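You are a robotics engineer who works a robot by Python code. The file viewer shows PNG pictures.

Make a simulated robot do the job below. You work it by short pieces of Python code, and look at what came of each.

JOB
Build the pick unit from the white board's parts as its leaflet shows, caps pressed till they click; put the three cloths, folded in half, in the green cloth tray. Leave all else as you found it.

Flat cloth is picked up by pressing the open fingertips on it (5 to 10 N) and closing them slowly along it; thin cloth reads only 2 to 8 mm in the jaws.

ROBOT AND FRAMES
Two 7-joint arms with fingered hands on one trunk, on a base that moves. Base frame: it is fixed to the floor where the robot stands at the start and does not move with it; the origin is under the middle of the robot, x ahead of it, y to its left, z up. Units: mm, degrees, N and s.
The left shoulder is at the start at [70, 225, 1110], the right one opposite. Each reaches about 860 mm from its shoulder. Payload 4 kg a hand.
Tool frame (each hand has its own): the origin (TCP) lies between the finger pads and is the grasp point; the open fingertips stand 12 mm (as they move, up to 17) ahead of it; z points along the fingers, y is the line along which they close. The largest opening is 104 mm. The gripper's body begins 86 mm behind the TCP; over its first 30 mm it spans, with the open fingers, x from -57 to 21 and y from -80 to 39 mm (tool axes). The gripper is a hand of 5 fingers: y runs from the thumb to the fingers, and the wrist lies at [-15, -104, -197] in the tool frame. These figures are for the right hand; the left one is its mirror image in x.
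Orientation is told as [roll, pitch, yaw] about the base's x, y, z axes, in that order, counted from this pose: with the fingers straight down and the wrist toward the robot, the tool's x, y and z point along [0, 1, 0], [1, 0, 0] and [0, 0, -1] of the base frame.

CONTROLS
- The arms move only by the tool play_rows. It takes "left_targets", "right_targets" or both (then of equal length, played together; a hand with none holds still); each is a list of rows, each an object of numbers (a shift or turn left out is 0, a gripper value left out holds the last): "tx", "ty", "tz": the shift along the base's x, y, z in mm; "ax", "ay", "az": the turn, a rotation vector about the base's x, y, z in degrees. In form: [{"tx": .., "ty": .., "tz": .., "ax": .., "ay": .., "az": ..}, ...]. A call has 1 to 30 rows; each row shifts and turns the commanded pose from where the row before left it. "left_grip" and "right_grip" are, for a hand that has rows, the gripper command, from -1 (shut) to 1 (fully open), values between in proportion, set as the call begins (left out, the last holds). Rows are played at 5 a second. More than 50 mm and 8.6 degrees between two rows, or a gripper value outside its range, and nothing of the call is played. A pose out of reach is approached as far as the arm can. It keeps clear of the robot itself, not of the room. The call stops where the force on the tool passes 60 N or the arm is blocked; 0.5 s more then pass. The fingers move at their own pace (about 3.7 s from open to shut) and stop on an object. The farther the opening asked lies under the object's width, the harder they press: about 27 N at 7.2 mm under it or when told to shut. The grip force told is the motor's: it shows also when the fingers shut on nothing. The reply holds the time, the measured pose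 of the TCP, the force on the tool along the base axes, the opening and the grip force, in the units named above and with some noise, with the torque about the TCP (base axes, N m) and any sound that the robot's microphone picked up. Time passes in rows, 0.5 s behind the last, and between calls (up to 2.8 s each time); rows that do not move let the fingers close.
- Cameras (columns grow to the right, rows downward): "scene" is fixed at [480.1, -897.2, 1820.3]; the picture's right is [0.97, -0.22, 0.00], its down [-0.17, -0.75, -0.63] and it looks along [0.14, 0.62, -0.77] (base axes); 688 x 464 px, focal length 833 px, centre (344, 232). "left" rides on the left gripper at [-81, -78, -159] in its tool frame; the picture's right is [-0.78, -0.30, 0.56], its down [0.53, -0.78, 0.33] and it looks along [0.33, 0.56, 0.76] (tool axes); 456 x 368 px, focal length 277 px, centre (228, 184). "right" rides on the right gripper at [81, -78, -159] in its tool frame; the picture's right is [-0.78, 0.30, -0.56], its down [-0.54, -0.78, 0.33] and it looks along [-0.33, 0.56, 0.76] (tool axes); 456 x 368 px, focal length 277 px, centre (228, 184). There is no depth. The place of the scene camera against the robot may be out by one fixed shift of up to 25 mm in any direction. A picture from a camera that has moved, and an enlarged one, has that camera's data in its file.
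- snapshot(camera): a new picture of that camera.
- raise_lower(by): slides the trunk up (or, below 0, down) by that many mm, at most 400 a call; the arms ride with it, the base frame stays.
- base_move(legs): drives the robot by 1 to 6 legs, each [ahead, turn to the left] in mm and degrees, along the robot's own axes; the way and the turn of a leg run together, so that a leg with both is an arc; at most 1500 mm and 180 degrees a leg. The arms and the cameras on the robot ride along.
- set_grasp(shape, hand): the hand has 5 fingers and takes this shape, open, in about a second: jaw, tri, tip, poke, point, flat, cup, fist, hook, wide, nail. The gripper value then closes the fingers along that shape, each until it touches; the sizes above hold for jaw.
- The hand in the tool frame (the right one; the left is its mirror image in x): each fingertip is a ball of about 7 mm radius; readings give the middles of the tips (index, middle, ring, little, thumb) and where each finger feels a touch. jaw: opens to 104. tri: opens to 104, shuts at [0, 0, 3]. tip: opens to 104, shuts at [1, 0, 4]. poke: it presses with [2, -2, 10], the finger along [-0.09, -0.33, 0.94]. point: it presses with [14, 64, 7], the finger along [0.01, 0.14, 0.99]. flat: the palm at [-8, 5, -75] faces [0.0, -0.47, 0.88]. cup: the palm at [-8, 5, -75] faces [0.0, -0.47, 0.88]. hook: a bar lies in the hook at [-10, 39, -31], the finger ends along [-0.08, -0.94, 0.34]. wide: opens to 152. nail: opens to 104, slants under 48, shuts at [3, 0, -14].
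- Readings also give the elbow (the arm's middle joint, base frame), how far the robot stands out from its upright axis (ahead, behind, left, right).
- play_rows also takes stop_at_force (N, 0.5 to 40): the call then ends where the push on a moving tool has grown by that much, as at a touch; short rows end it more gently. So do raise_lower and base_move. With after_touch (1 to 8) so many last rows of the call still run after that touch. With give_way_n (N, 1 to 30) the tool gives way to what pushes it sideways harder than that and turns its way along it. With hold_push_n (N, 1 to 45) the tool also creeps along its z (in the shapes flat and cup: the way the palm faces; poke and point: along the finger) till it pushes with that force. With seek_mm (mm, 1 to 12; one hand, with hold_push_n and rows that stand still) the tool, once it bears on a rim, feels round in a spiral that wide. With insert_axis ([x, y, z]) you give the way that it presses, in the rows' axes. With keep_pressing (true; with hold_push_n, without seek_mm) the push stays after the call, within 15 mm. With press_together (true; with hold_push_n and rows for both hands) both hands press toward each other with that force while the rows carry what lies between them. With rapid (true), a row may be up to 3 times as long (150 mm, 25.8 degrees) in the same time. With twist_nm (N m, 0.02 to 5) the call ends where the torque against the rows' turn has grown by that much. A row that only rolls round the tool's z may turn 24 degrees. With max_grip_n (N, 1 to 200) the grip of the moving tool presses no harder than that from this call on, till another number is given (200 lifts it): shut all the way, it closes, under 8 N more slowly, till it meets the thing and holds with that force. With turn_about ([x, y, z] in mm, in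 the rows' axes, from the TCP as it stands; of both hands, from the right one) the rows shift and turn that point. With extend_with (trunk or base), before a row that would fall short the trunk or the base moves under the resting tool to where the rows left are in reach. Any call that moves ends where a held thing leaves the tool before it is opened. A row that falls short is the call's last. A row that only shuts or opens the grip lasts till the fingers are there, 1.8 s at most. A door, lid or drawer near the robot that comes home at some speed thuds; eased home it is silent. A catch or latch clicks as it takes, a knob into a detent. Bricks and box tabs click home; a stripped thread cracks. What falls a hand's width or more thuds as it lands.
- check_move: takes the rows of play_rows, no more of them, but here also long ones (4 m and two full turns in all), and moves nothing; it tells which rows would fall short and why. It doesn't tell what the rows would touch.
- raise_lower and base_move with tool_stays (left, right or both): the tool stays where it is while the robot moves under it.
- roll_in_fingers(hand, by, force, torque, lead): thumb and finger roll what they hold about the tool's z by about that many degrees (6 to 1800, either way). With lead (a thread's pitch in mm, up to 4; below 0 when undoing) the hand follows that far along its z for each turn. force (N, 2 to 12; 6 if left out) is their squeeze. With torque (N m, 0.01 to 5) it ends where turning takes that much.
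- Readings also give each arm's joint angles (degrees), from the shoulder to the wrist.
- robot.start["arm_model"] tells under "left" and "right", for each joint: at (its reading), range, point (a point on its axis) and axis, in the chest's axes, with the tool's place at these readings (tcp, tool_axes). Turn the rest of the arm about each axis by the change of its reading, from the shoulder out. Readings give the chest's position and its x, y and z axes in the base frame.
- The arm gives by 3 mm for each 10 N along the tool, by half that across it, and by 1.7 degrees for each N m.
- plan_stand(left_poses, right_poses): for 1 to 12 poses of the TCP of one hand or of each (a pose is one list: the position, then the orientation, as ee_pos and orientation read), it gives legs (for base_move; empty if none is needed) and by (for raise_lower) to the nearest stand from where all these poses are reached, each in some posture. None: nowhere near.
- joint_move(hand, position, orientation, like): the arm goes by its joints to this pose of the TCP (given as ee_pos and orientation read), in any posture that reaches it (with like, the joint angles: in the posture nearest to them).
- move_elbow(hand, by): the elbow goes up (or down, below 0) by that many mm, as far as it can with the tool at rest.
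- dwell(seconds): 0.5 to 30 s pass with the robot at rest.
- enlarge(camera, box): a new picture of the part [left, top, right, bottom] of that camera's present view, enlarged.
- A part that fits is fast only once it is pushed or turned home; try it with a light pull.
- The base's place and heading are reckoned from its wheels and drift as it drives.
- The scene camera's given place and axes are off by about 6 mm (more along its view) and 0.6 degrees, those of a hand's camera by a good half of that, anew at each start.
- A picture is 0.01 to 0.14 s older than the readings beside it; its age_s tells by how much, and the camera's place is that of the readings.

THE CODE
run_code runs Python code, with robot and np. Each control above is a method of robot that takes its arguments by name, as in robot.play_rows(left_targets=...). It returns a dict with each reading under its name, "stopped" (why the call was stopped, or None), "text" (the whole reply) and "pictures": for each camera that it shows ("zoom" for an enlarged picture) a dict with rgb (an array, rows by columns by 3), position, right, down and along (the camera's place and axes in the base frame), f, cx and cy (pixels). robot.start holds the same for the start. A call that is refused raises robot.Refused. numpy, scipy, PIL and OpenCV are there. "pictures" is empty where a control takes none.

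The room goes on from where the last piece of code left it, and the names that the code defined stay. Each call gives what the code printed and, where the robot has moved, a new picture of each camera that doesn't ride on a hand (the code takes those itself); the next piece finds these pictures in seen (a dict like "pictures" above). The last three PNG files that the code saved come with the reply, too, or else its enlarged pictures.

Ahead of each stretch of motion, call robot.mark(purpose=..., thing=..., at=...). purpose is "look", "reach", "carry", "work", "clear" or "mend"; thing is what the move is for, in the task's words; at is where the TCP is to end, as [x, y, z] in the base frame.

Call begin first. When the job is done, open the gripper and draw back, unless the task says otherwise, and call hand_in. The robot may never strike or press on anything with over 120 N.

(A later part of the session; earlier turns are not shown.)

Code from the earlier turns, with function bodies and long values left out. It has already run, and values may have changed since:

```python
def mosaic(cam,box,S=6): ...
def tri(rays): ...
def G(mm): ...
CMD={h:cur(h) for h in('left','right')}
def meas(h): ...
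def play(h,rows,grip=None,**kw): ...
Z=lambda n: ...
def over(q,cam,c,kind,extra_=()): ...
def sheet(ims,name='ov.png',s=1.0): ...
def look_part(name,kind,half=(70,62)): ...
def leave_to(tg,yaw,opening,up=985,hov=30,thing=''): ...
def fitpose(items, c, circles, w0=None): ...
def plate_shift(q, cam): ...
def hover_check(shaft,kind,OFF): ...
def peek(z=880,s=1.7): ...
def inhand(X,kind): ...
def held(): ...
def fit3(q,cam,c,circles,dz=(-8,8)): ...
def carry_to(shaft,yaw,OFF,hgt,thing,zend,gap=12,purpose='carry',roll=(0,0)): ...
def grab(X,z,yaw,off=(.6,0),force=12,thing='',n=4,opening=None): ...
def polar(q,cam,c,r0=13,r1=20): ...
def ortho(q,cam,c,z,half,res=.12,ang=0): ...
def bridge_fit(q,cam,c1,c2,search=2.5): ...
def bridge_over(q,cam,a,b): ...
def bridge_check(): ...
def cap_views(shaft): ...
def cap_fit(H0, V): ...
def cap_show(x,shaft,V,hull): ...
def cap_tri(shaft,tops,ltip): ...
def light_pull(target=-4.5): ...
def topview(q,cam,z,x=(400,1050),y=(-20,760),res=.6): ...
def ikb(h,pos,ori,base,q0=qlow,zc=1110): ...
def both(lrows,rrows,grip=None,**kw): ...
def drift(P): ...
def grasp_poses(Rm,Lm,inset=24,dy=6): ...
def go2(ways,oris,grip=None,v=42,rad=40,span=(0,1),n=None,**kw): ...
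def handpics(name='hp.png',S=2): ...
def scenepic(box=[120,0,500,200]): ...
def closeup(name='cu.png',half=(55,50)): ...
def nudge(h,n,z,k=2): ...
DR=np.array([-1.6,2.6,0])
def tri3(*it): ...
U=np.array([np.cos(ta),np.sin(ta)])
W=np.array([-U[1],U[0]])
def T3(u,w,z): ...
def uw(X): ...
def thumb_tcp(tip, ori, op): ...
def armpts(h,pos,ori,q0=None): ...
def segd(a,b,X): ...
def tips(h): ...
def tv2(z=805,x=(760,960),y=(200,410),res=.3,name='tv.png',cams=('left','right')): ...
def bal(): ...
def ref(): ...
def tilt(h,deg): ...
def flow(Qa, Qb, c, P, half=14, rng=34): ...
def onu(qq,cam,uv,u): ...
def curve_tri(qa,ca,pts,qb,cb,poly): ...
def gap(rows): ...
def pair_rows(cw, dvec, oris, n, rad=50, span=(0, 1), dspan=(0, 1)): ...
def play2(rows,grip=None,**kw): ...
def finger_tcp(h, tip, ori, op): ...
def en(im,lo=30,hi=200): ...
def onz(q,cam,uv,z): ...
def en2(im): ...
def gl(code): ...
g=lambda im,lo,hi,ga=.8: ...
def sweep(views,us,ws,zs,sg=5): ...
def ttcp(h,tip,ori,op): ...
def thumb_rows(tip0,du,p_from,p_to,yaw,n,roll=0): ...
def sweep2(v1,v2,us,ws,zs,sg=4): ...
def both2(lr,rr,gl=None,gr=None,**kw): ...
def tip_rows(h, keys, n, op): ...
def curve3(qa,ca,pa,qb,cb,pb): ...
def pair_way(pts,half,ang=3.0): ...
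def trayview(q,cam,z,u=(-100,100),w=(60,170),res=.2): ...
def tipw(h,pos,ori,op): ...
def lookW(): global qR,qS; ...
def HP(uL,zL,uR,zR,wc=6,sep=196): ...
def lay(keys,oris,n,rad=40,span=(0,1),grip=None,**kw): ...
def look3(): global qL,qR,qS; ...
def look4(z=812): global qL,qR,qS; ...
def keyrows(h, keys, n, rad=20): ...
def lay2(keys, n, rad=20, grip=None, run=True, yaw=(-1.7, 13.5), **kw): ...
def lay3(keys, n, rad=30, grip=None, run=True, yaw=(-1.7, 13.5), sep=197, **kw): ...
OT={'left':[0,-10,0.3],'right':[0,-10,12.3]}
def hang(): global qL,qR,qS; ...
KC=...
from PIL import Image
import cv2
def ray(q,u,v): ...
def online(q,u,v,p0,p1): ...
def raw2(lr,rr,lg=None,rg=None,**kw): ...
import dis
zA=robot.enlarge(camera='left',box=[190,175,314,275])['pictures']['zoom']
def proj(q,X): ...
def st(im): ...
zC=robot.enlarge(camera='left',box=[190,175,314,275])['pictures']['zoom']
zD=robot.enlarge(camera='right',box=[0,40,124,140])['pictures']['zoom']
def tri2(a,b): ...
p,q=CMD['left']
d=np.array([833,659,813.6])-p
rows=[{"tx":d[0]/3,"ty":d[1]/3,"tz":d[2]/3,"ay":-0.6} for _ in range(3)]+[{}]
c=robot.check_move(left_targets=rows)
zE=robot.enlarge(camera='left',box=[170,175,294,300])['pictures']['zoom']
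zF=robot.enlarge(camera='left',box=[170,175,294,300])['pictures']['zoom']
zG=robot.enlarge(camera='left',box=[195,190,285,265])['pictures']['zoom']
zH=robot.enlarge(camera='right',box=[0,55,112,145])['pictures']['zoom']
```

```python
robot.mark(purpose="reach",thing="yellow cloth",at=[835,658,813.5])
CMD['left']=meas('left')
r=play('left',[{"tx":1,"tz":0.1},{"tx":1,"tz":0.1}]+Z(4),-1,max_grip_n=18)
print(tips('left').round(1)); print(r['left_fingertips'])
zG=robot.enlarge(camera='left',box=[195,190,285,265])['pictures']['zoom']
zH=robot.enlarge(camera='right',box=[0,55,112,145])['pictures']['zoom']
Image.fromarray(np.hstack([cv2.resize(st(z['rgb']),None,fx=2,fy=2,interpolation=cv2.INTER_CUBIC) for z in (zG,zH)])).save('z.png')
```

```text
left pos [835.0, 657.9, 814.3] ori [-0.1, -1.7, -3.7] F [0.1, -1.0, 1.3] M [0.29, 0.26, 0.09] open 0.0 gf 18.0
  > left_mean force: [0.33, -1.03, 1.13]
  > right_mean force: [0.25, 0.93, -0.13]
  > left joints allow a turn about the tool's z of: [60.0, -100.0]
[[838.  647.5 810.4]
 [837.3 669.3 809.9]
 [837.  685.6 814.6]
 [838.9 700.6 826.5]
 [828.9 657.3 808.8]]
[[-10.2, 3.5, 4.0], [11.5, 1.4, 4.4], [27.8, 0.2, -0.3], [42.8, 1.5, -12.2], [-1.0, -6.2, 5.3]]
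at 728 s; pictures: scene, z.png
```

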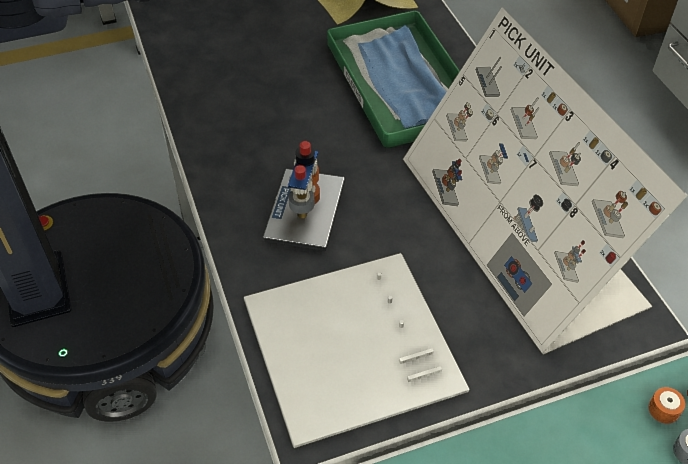

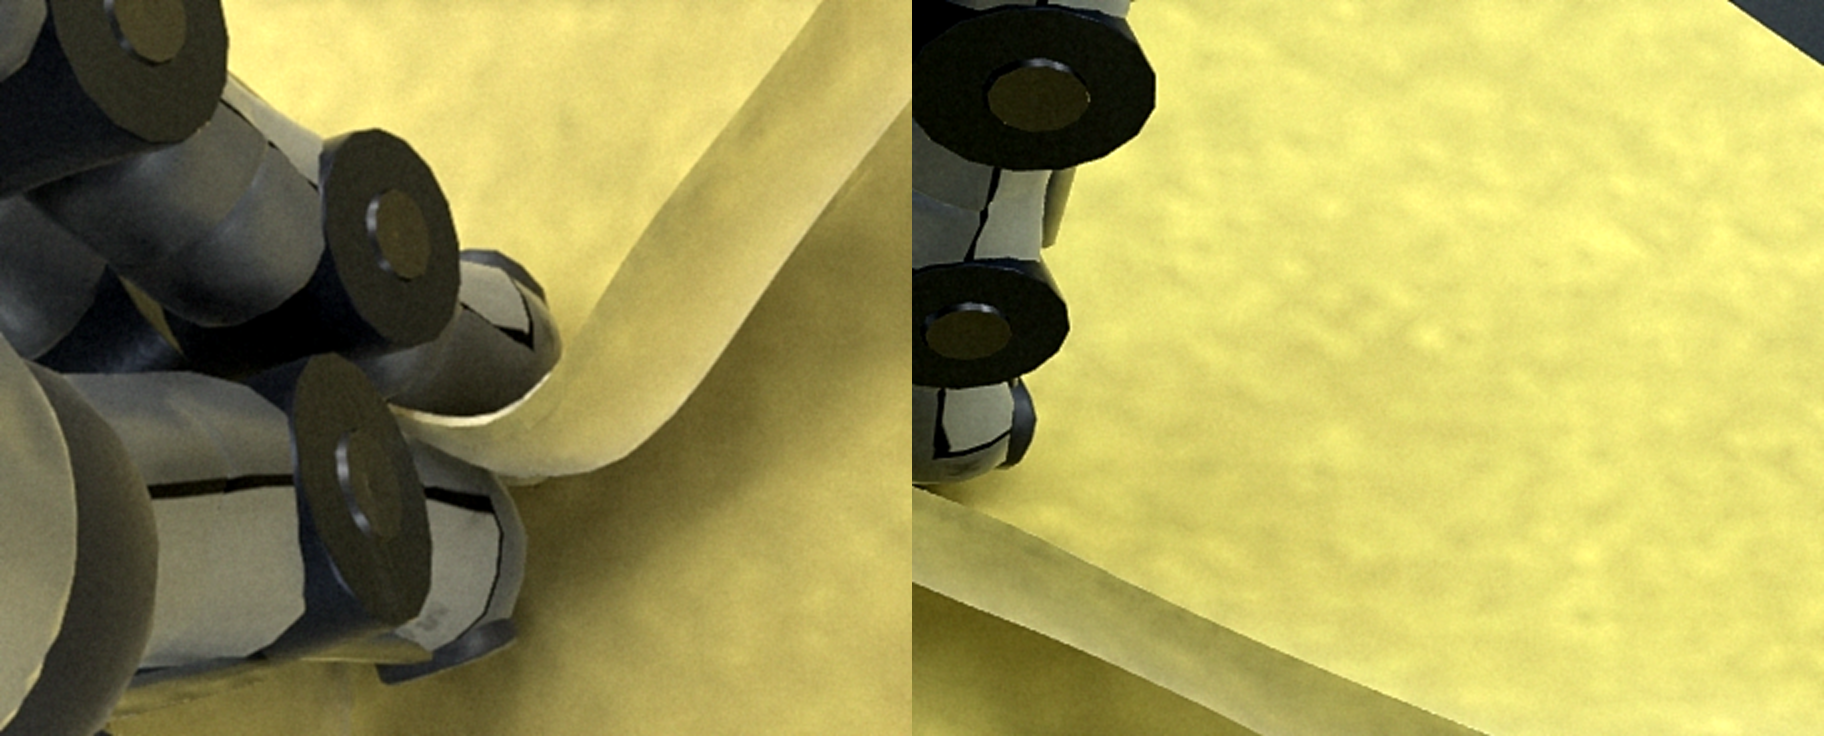

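```python
robot.mark(purpose="carry",thing="yellow cloth",at=[834,661,862])
CMD['left']=meas('left')
zs=[2,3,5,8,10,10,10]
lr=[{"tz":z,"ty":z*3/48,"tx":-z*1/48} for z in zs]
rr=[{"tz":4/7,"ax":-4/7,"ty":-1/7} for z in zs]
c=robot.check_move(left_targets=lr,right_targets=rr); assert c['text'].startswith('every row'),c['text']
r=both(lr,rr,None)
print(r['left_fingertips'])
handpics()
```

```text
left pos [834.3, 661.7, 861.6] ori [0.0, -1.8, -3.8] F [1.0, -1.0, -1.5] M [0.06, 0.19, -0.02] open 0.0 gf 18.1
right pos [850.2, 471.8, 862.6] ori [-0.1, -0.2, 12.8] F [1.0, -0.1, 0.4] M [0.03, 0.19, -0.07] open 3.8 gf 17.5
  > left joints allow a turn about the tool's z of: [70.0, -110.0]
  > right joints allow a turn about the tool's z of: [40.0, -70.0]
[[-10.2, 3.5, 4.0], [11.5, 1.4, 4.4], [27.8, 0.2, -0.3], [42.8, 1.5, -12.2], [-1.0, -6.2, 5.3]]
at 730 s; pictures: scene, hp.png
```

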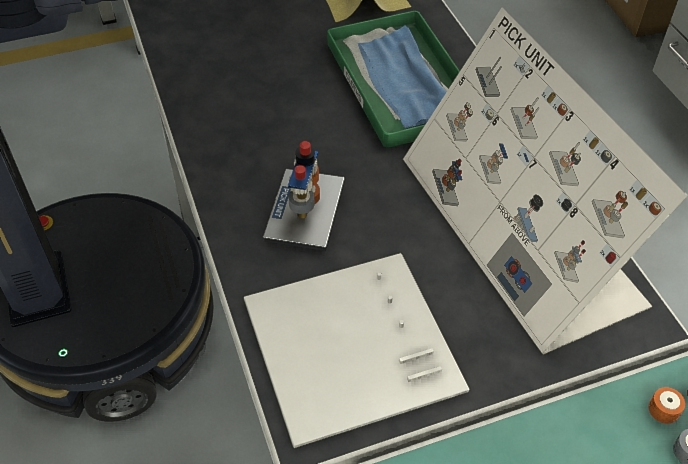

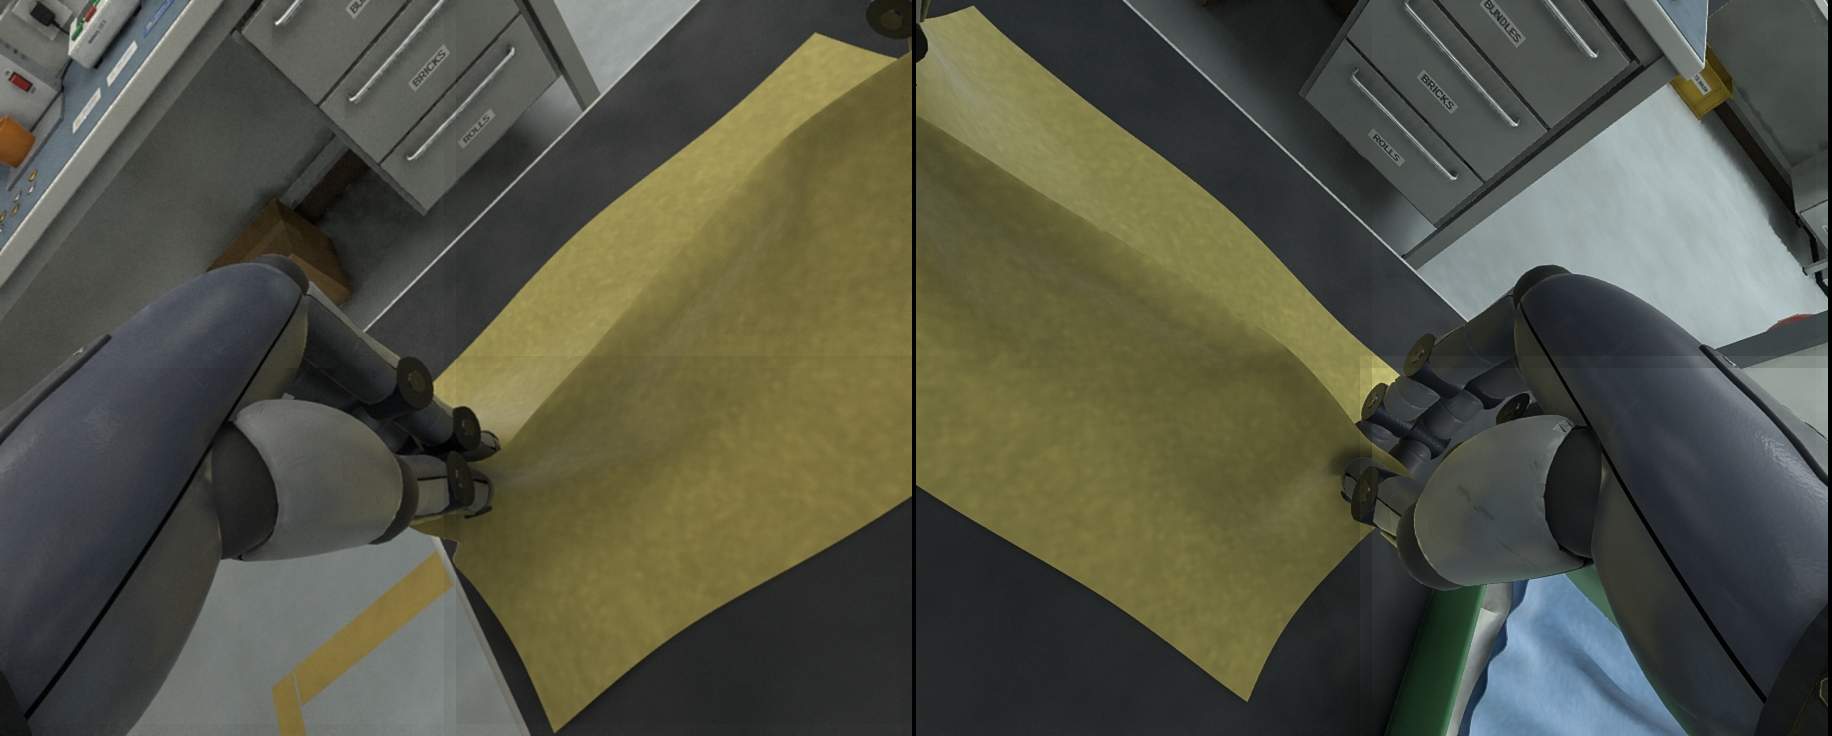

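```python
robot.mark(purpose="carry",thing="yellow cloth",at=[830,560,965])
zs=[6,10,13,15,15,15,13,10,6]
S_=sum(zs)
lr=[{"tz":z,"ty":z*(1.5-8)/S_,"tx":-z*12/S_,"ay":z*1.8/S_} for z in zs]
rr=[{"tz":z*(S_-1)/S_,"ty":z*(-1.5-8)/S_,"tx":-z*9/S_} for z in zs]
c=robot.check_move(left_targets=lr,right_targets=rr); assert c['text'].startswith('every row'),c['text']
r=both(lr+Z(2),rr+Z(2),None)
hang()
```

```text
left pos [822.6, 655.4, 964.5] ori [-0.2, 0.2, -3.7] F [0.4, -1.1, -0.9] M [0.2, 0.1, 0.04] open 0.0 gf 18.4
right pos [841.5, 462.1, 964.6] ori [-0.1, -0.2, 12.7] F [1.9, 3.7, -1.2] M [-0.34, 0.21, -0.16] open 3.8 gf 17.8
  > left_mean force: [0.95, -1.01, -0.54]
  > right_mean force: [1.36, 3.45, -1.08]
  > left joints allow a turn about the tool's z of: [80.0, -120.0]
  > right joints allow a turn about the tool's z of: [60.0, -80.0]
at 733 s; pictures: scene, b.png, c.png
```

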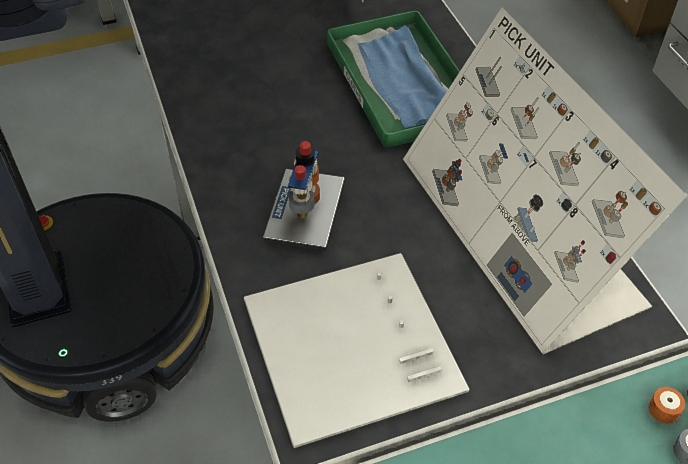

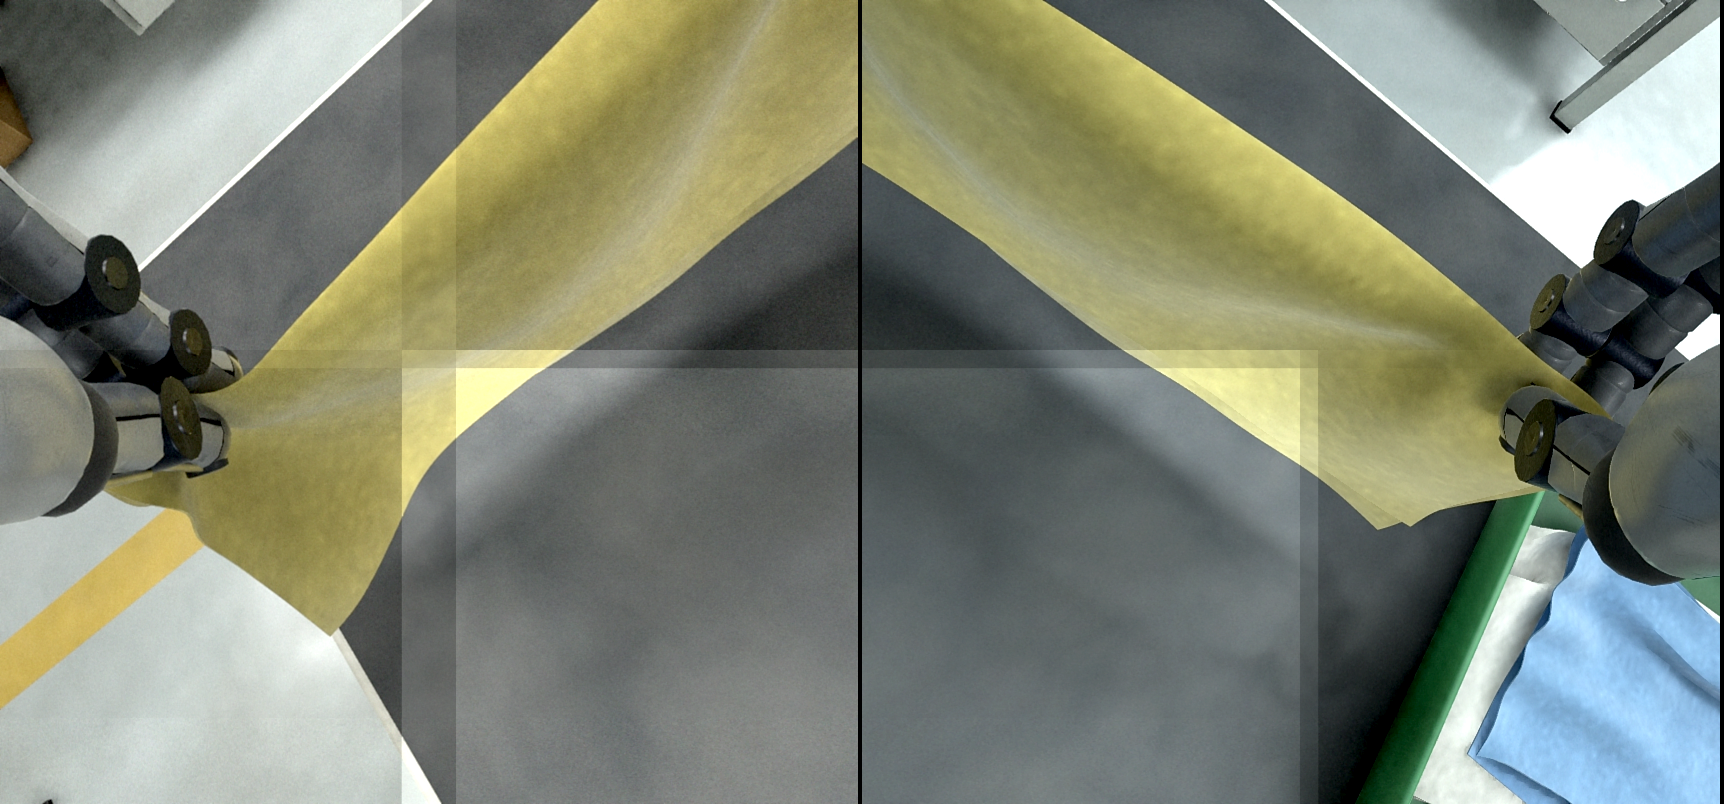

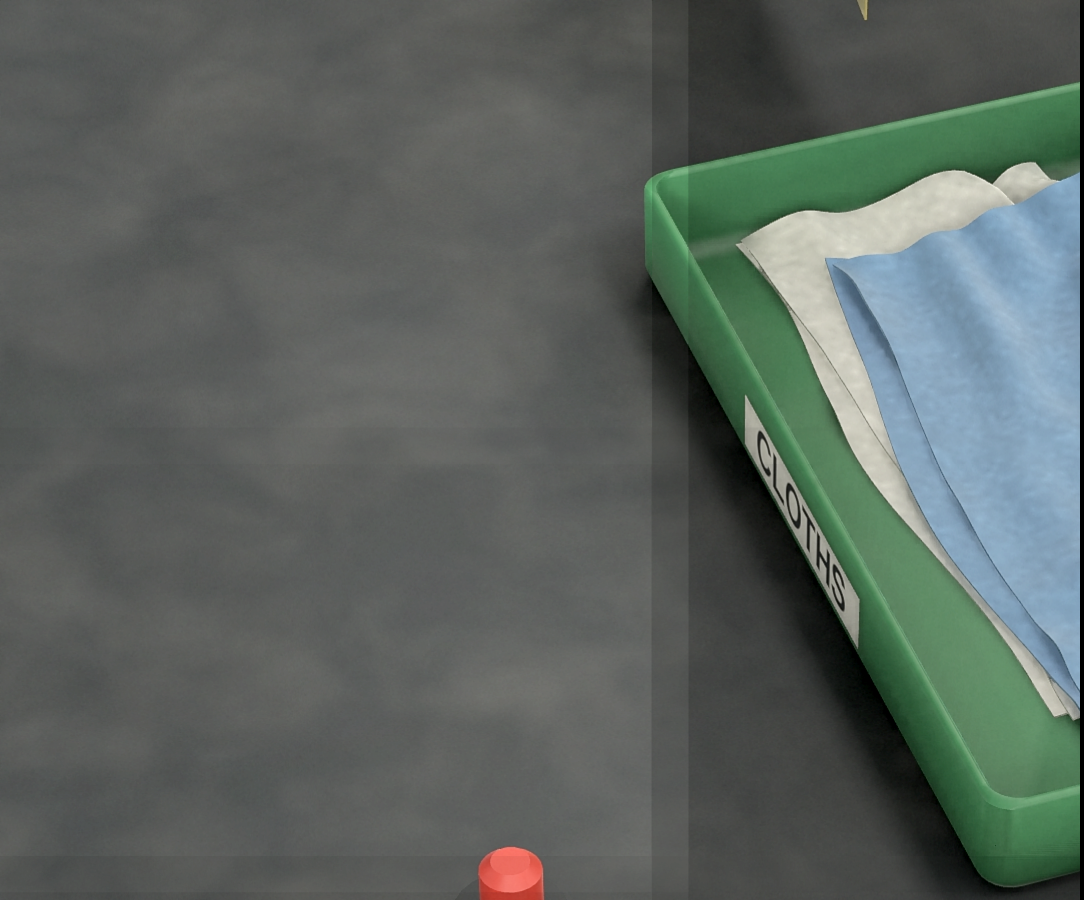

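```python
print(OT,KC)
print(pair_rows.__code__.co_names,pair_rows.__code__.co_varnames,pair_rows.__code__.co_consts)
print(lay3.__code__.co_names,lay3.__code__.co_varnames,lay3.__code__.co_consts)
print(T3(-200,8,975),T3(-155,8,950),U,W)
c0=(CMD['left'][0]+CMD['right'][0])/2; print(c0,uw(c0),CMD['left'][0]-CMD['right'][0])
rows=pair_rows([T3(-100,230,972),T3(-170,60,972),T3(-190,8,968)],np.r_[W[:2]*193,0],OT,16,rad=80)
print(type(rows))
for h in ('left','right'):
    p=CMD[h][0].copy()
    for w in rows[h]:
        p=p+np.array([w.get('tx',0),w.get('ty',0),w.get('tz',0)])
        print(h,p.round(0),np.round([w.get('ax',0),w.get('ay',0),w.get('az',0)],1))
print(robot.check_move(left_targets=rows['left'],right_targets=rows['right'])['text'])
```

```text
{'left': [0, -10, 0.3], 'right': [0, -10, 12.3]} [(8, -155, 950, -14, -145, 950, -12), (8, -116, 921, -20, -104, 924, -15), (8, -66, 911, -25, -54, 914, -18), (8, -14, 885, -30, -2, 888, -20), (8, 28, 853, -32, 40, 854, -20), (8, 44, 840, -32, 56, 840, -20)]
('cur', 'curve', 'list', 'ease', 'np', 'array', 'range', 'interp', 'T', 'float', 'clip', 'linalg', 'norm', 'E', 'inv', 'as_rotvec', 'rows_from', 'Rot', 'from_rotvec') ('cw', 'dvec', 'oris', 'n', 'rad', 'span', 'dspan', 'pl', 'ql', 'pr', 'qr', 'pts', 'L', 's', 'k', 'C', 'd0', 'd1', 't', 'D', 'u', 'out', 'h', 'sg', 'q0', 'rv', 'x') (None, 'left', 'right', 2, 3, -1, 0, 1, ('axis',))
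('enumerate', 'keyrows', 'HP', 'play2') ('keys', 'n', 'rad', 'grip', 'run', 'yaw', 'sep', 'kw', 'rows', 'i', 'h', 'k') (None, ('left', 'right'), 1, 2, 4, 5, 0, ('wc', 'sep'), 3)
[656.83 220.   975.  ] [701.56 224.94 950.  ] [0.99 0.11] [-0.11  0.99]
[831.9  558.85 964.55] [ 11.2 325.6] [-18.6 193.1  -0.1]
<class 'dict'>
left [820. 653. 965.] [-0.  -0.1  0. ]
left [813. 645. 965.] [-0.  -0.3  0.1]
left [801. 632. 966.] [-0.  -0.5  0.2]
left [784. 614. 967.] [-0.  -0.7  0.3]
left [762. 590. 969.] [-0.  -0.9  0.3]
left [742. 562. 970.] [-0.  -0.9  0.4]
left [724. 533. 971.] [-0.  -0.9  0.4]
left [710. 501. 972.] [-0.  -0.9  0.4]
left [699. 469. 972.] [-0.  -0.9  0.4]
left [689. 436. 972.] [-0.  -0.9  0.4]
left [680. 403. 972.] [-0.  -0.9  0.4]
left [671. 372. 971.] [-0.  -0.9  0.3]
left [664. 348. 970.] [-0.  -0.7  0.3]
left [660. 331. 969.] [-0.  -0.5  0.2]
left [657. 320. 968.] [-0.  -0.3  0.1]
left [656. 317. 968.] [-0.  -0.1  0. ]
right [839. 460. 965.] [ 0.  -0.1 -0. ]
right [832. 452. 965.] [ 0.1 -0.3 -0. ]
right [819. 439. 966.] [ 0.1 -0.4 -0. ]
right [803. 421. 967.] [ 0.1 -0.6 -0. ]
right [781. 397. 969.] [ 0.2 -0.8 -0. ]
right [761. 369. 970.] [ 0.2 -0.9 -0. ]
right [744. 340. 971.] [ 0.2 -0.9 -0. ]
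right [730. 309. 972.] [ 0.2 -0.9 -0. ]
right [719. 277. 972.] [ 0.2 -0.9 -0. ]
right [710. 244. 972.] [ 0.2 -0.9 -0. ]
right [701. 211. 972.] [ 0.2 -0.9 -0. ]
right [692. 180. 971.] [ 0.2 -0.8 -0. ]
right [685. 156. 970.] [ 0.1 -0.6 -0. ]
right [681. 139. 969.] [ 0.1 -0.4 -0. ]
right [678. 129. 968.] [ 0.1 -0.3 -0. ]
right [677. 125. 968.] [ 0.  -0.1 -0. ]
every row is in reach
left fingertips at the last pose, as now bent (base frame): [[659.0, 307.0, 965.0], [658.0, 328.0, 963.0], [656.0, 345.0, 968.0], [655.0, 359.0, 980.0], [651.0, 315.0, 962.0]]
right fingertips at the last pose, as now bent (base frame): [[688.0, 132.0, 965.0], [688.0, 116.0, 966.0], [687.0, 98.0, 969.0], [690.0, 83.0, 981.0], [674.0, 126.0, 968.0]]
at 733 s; pictures: scene
```

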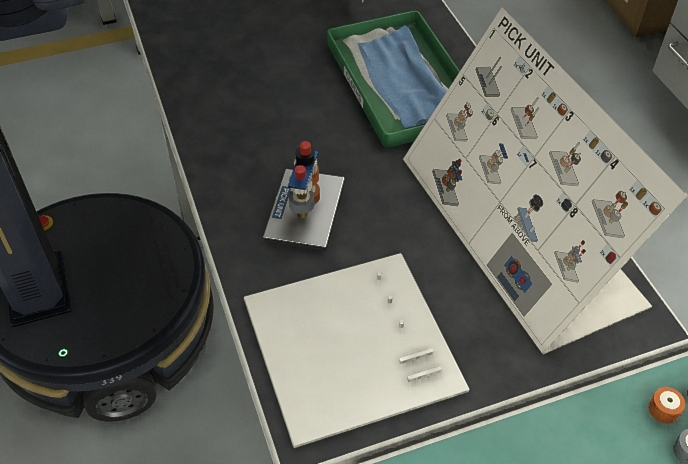

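```python
YAW=(-2.6,13.8); SEP=193
OY={'left':[0,-10,YAW[0]],'right':[0,-10,YAW[1]]}
rows=pair_rows([T3(-100,230,972),T3(-165,60,972),T3(-180,8,966)],np.r_[W[:2]*SEP,0],OY,17,rad=80)
robot.mark(purpose="carry",thing="yellow cloth",at=[round(float(v)) for v in T3(-180,8,966)])
r=play2({h:rows[h]+Z(2) for h in rows})
hang()
```

```text
left pos [665.9, 317.8, 966.0] ori [-0.1, -10.2, -2.9] F [0.7, -0.2, -0.4] M [0.11, 0.06, 0.0] open 0.0 gf 17.8
right pos [687.2, 125.5, 966.6] ori [-0.3, -9.7, 13.7] F [0.1, 1.8, 0.3] M [-0.24, 0.16, -0.18] open 3.8 gf 18.0
  > left_mean force: [0.72, -0.28, -0.35]
  > right_mean force: [0.31, 1.95, 0.45]
  > left joints allow a turn about the tool's z of: [240.0, -90.0]
  > right joints allow a turn about the tool's z of: [110.0, -220.0]
at 737 s; pictures: scene, b.png, c.png
```

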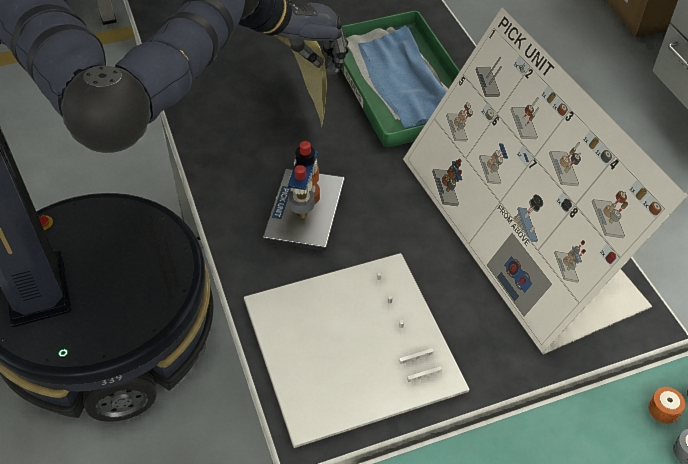

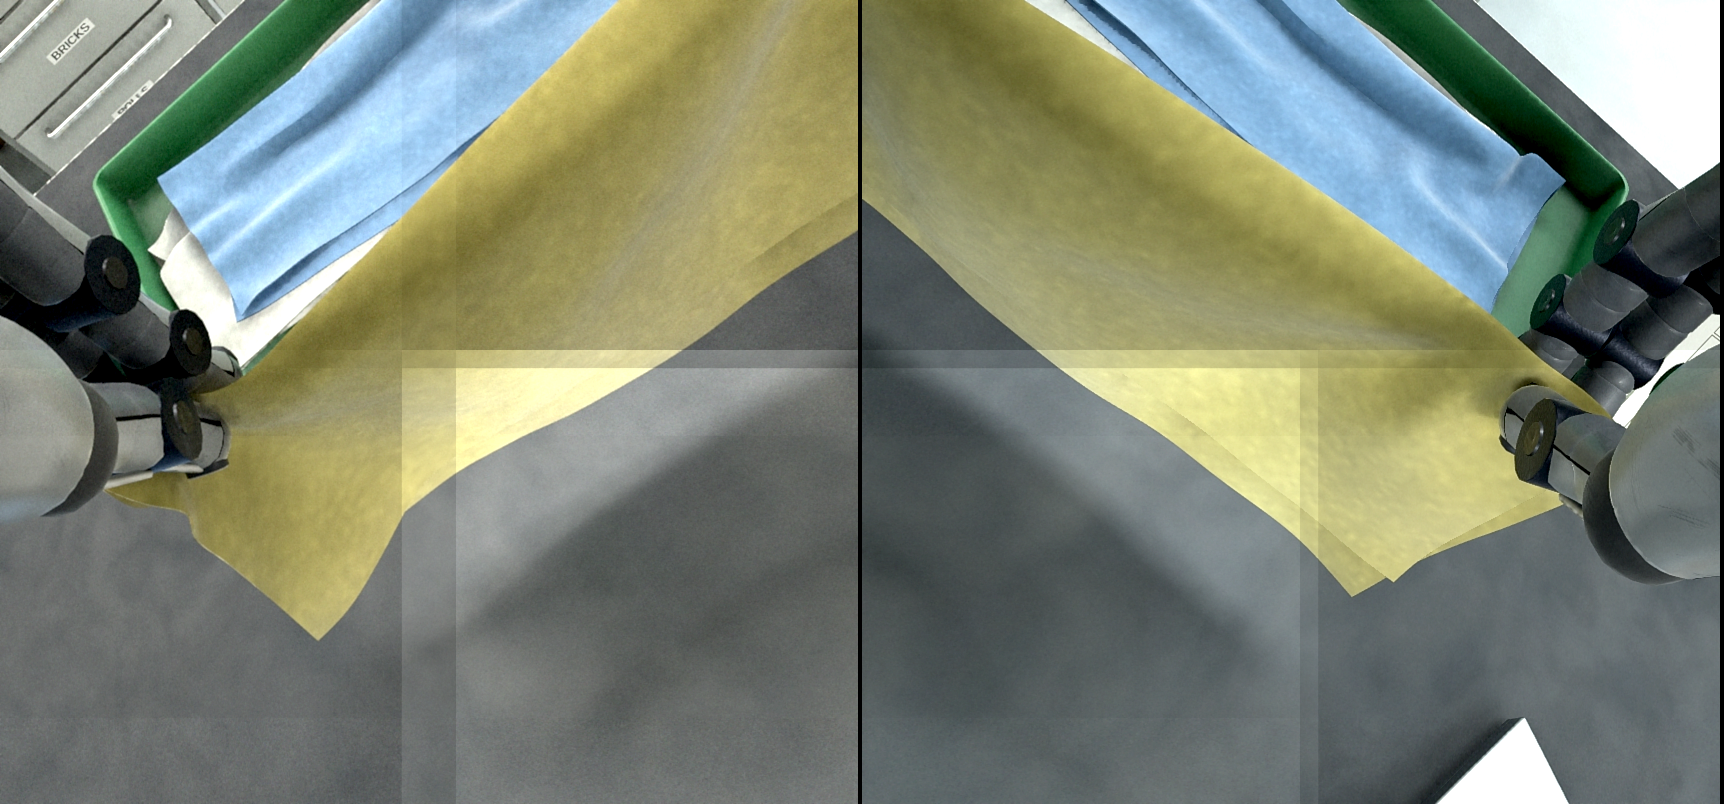

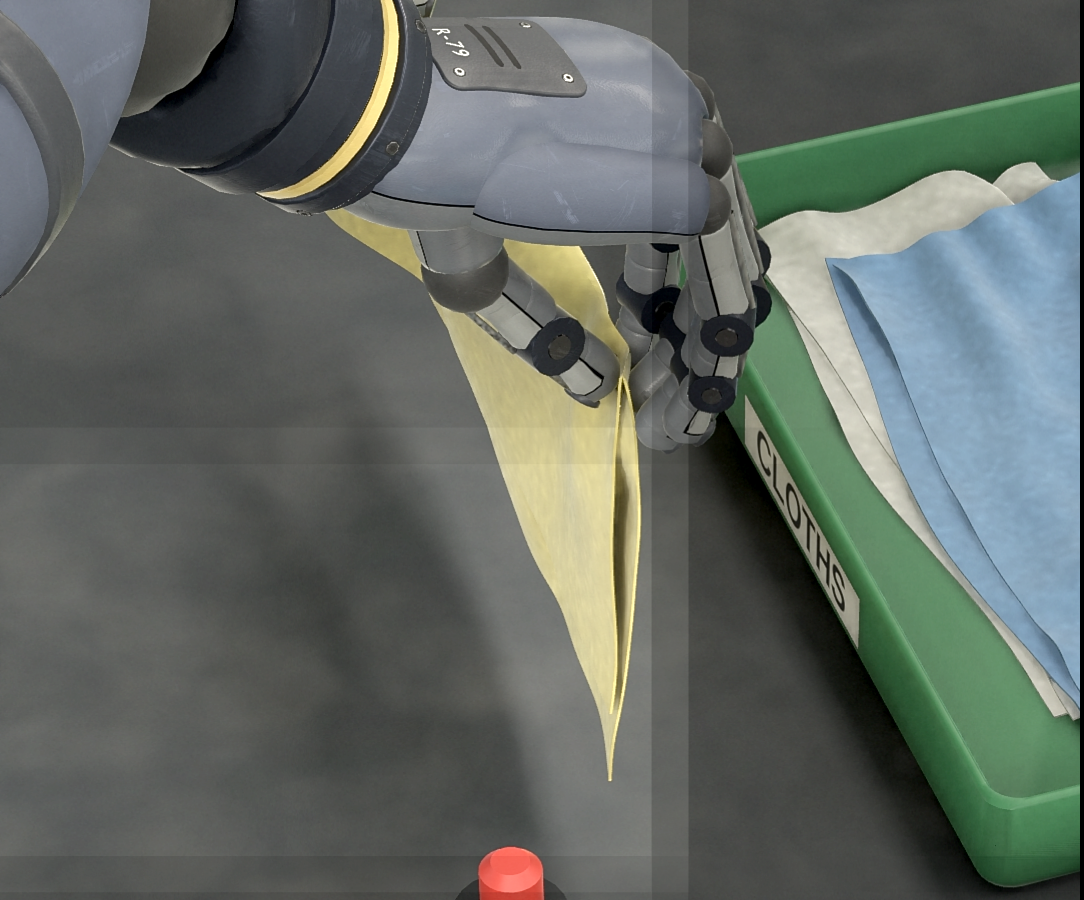

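```python
zs_=robot.enlarge(camera='scene',box=[270,45,384,135])['pictures']['zoom']
zr_=robot.enlarge(camera='right',box=[150,215,250,295])['pictures']['zoom']
zl_=robot.enlarge(camera='left',box=[205,215,305,305])['pictures']['zoom']
print([z['rgb'].shape for z in (zs_,zr_,zl_)])
Image.fromarray(cv2.resize(st(zs_['rgb']),None,fx=2,fy=2,interpolation=cv2.INTER_CUBIC)).save('z1.png')
Image.fromarray(np.hstack([cv2.resize(st(z['rgb']),None,fx=2,fy=2,interpolation=cv2.INTER_CUBIC) for z in (zl_,zr_)])).save('z2.png')
```

```text
[(464, 688, 3), (368, 456, 3), (368, 456, 3)]
at 737 s; pictures: z1.png, z2.png
```

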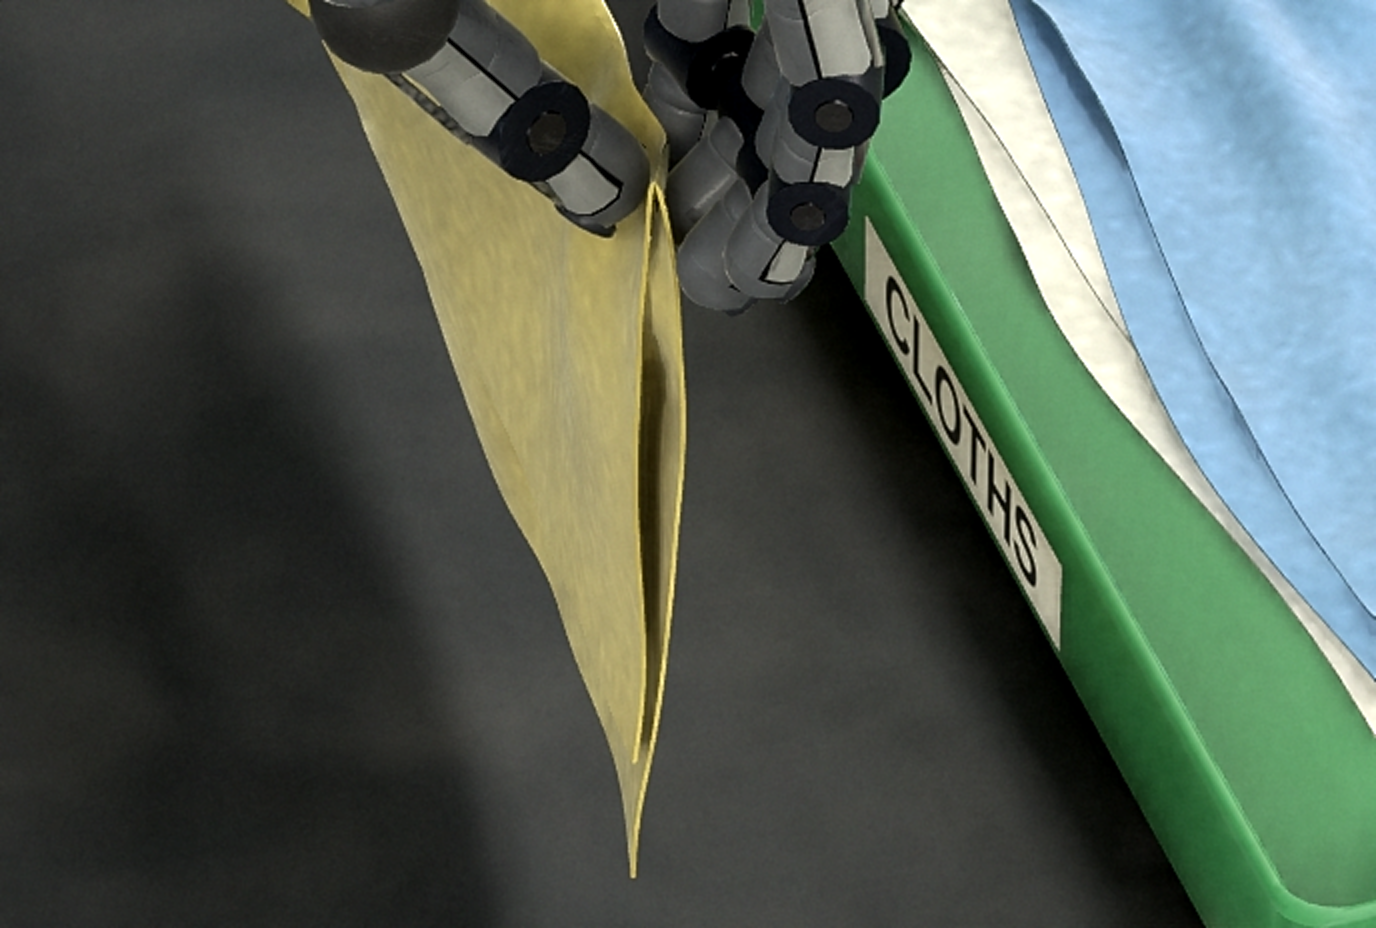

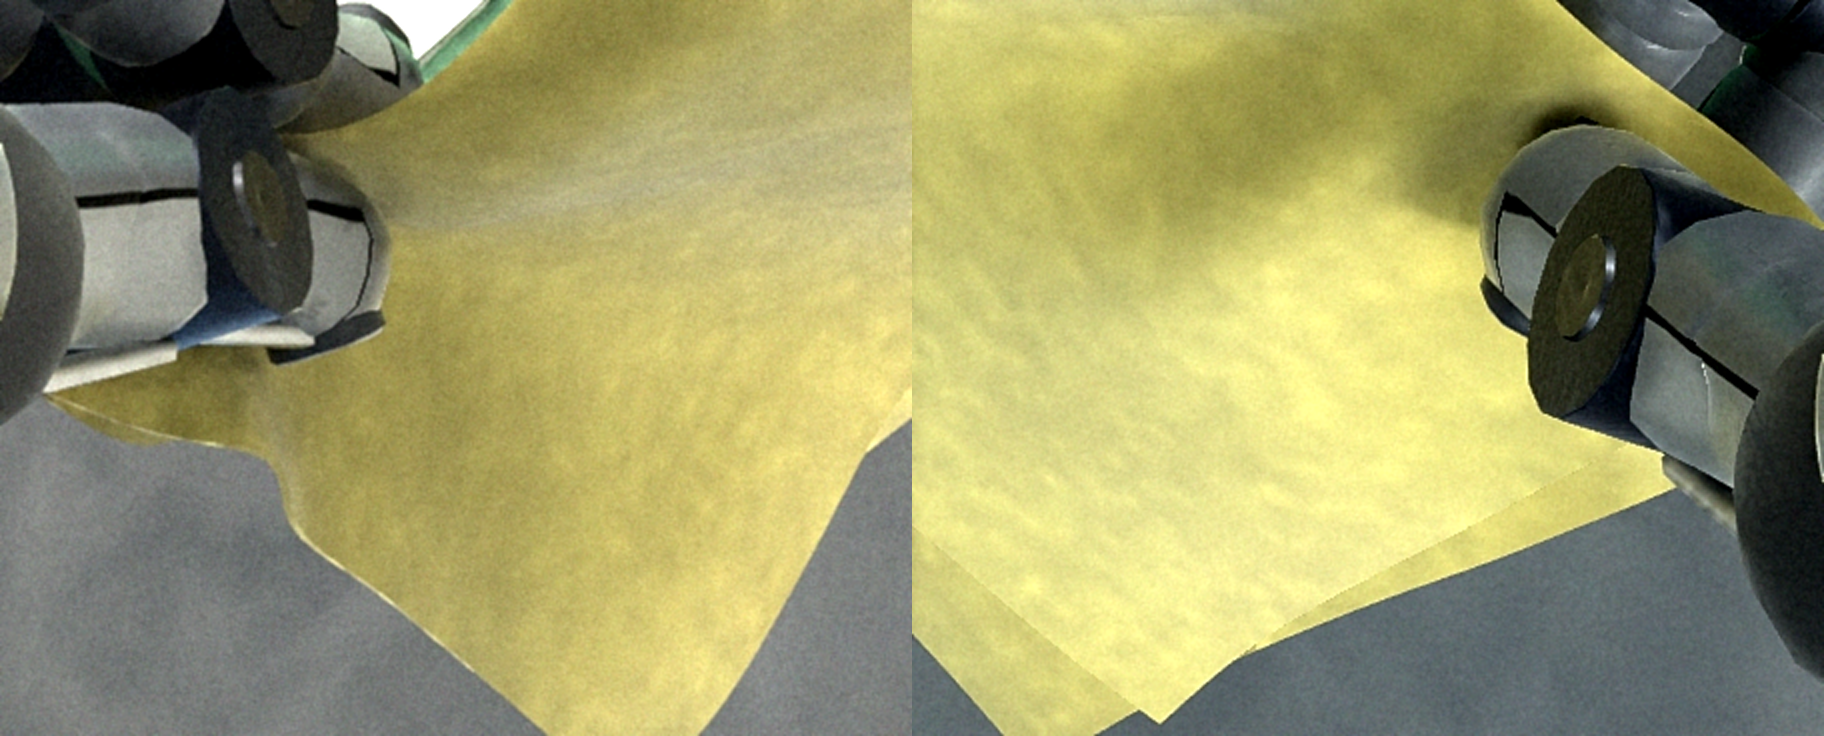

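```python
zr2=robot.enlarge(camera='right',box=[140,235,240,315])['pictures']['zoom']
zl2=robot.enlarge(camera='left',box=[225,245,325,325])['pictures']['zoom']
Image.fromarray(np.hstack([cv2.resize(st(z['rgb']),None,fx=2,fy=2,interpolation=cv2.INTER_CUBIC) for z in (zl2,zr2)])).save('z2.png')
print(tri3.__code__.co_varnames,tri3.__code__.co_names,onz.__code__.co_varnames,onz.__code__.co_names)
A,e=tri2(ray(zs_,635/2,762/2),ray(zr_,(1160-912)/2,722/2)); print('near corner',A.round(1),uw(A),e)
B,e=tri2(ray(zs_,633/2,878/2),ray(zr_,(1035-912)/2,765/2)); print('far corner',B.round(1),uw(B),e)
# apex on the plane through the pinch
for w in (-110,-115,-120,-125):
    o,d=ray(zs_,655/2,185/2); s=(w-uw(o)[1])/(d[:2]@W[:2]); X=o+s*d; print(w,X.round(1),uw(X),np.linalg.norm(X-A),np.linalg.norm(X-B))
print(uw(CMD['right'][0]),uw(CMD['left'][0]))
```

```text
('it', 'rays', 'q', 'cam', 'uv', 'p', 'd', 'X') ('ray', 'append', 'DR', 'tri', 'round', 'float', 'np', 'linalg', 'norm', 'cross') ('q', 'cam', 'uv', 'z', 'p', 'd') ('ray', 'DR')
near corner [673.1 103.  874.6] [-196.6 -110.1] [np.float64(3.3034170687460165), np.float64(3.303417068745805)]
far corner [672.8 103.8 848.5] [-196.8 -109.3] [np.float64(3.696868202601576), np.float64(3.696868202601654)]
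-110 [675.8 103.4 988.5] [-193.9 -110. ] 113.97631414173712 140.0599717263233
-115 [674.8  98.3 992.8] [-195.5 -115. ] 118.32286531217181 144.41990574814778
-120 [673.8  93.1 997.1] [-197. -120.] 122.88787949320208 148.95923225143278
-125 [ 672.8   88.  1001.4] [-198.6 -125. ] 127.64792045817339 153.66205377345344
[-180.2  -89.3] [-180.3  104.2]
at 737 s; pictures: z2.png
```

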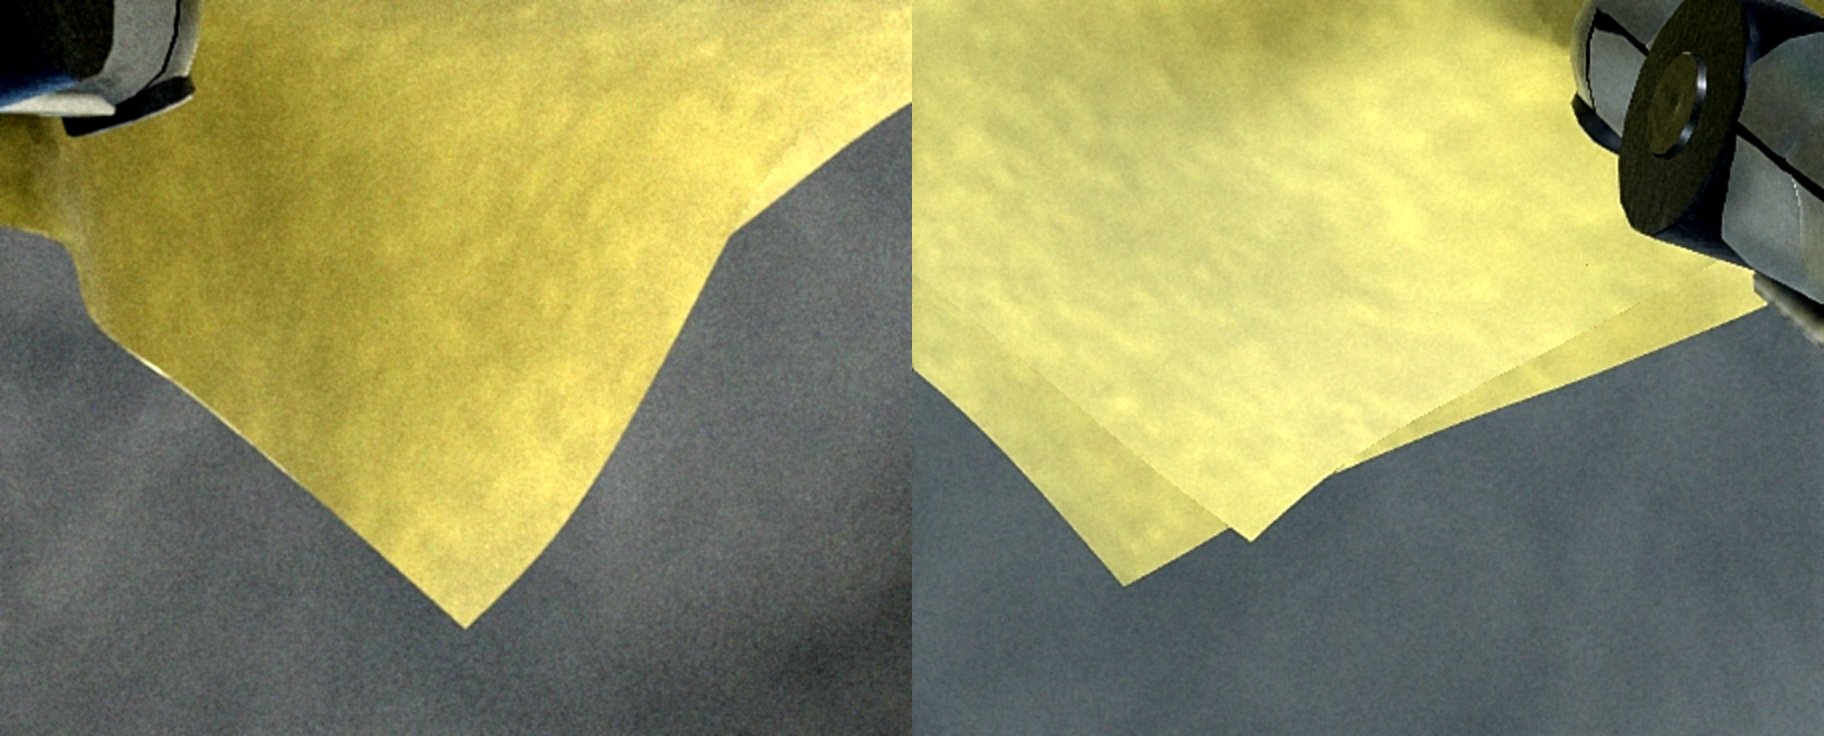

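```python
dis.dis(onz)
print(DR)
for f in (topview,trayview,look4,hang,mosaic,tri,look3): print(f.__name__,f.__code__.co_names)
```

```text
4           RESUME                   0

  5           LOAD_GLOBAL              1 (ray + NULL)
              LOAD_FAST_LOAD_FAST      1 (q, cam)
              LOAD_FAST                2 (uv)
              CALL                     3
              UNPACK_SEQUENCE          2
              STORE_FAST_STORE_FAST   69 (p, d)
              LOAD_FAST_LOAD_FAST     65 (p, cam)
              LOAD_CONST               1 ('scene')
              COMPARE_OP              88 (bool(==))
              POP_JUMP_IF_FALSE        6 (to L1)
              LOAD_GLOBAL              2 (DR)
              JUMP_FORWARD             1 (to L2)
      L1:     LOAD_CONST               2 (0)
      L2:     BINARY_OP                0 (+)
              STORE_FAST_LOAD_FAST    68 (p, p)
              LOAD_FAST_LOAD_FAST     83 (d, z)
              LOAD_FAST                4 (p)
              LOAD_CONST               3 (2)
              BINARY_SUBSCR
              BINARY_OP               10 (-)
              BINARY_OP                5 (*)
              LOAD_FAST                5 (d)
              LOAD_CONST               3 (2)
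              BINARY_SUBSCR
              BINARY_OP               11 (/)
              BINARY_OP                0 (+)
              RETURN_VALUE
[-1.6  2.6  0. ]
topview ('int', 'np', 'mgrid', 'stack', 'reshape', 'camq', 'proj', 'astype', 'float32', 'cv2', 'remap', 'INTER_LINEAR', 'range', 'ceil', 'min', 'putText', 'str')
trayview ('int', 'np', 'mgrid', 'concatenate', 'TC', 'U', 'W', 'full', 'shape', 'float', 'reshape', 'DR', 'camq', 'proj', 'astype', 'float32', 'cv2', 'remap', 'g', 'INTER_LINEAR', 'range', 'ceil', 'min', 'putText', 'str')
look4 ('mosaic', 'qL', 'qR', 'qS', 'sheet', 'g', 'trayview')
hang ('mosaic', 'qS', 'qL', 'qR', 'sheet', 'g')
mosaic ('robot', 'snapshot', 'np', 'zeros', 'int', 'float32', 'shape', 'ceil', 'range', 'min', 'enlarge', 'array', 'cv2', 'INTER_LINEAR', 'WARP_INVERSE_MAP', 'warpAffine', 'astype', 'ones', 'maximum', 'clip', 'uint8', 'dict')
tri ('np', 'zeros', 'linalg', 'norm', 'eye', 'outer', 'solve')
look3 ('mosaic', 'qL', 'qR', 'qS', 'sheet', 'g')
at 737 s; pictures: none, as the robot has not moved
```

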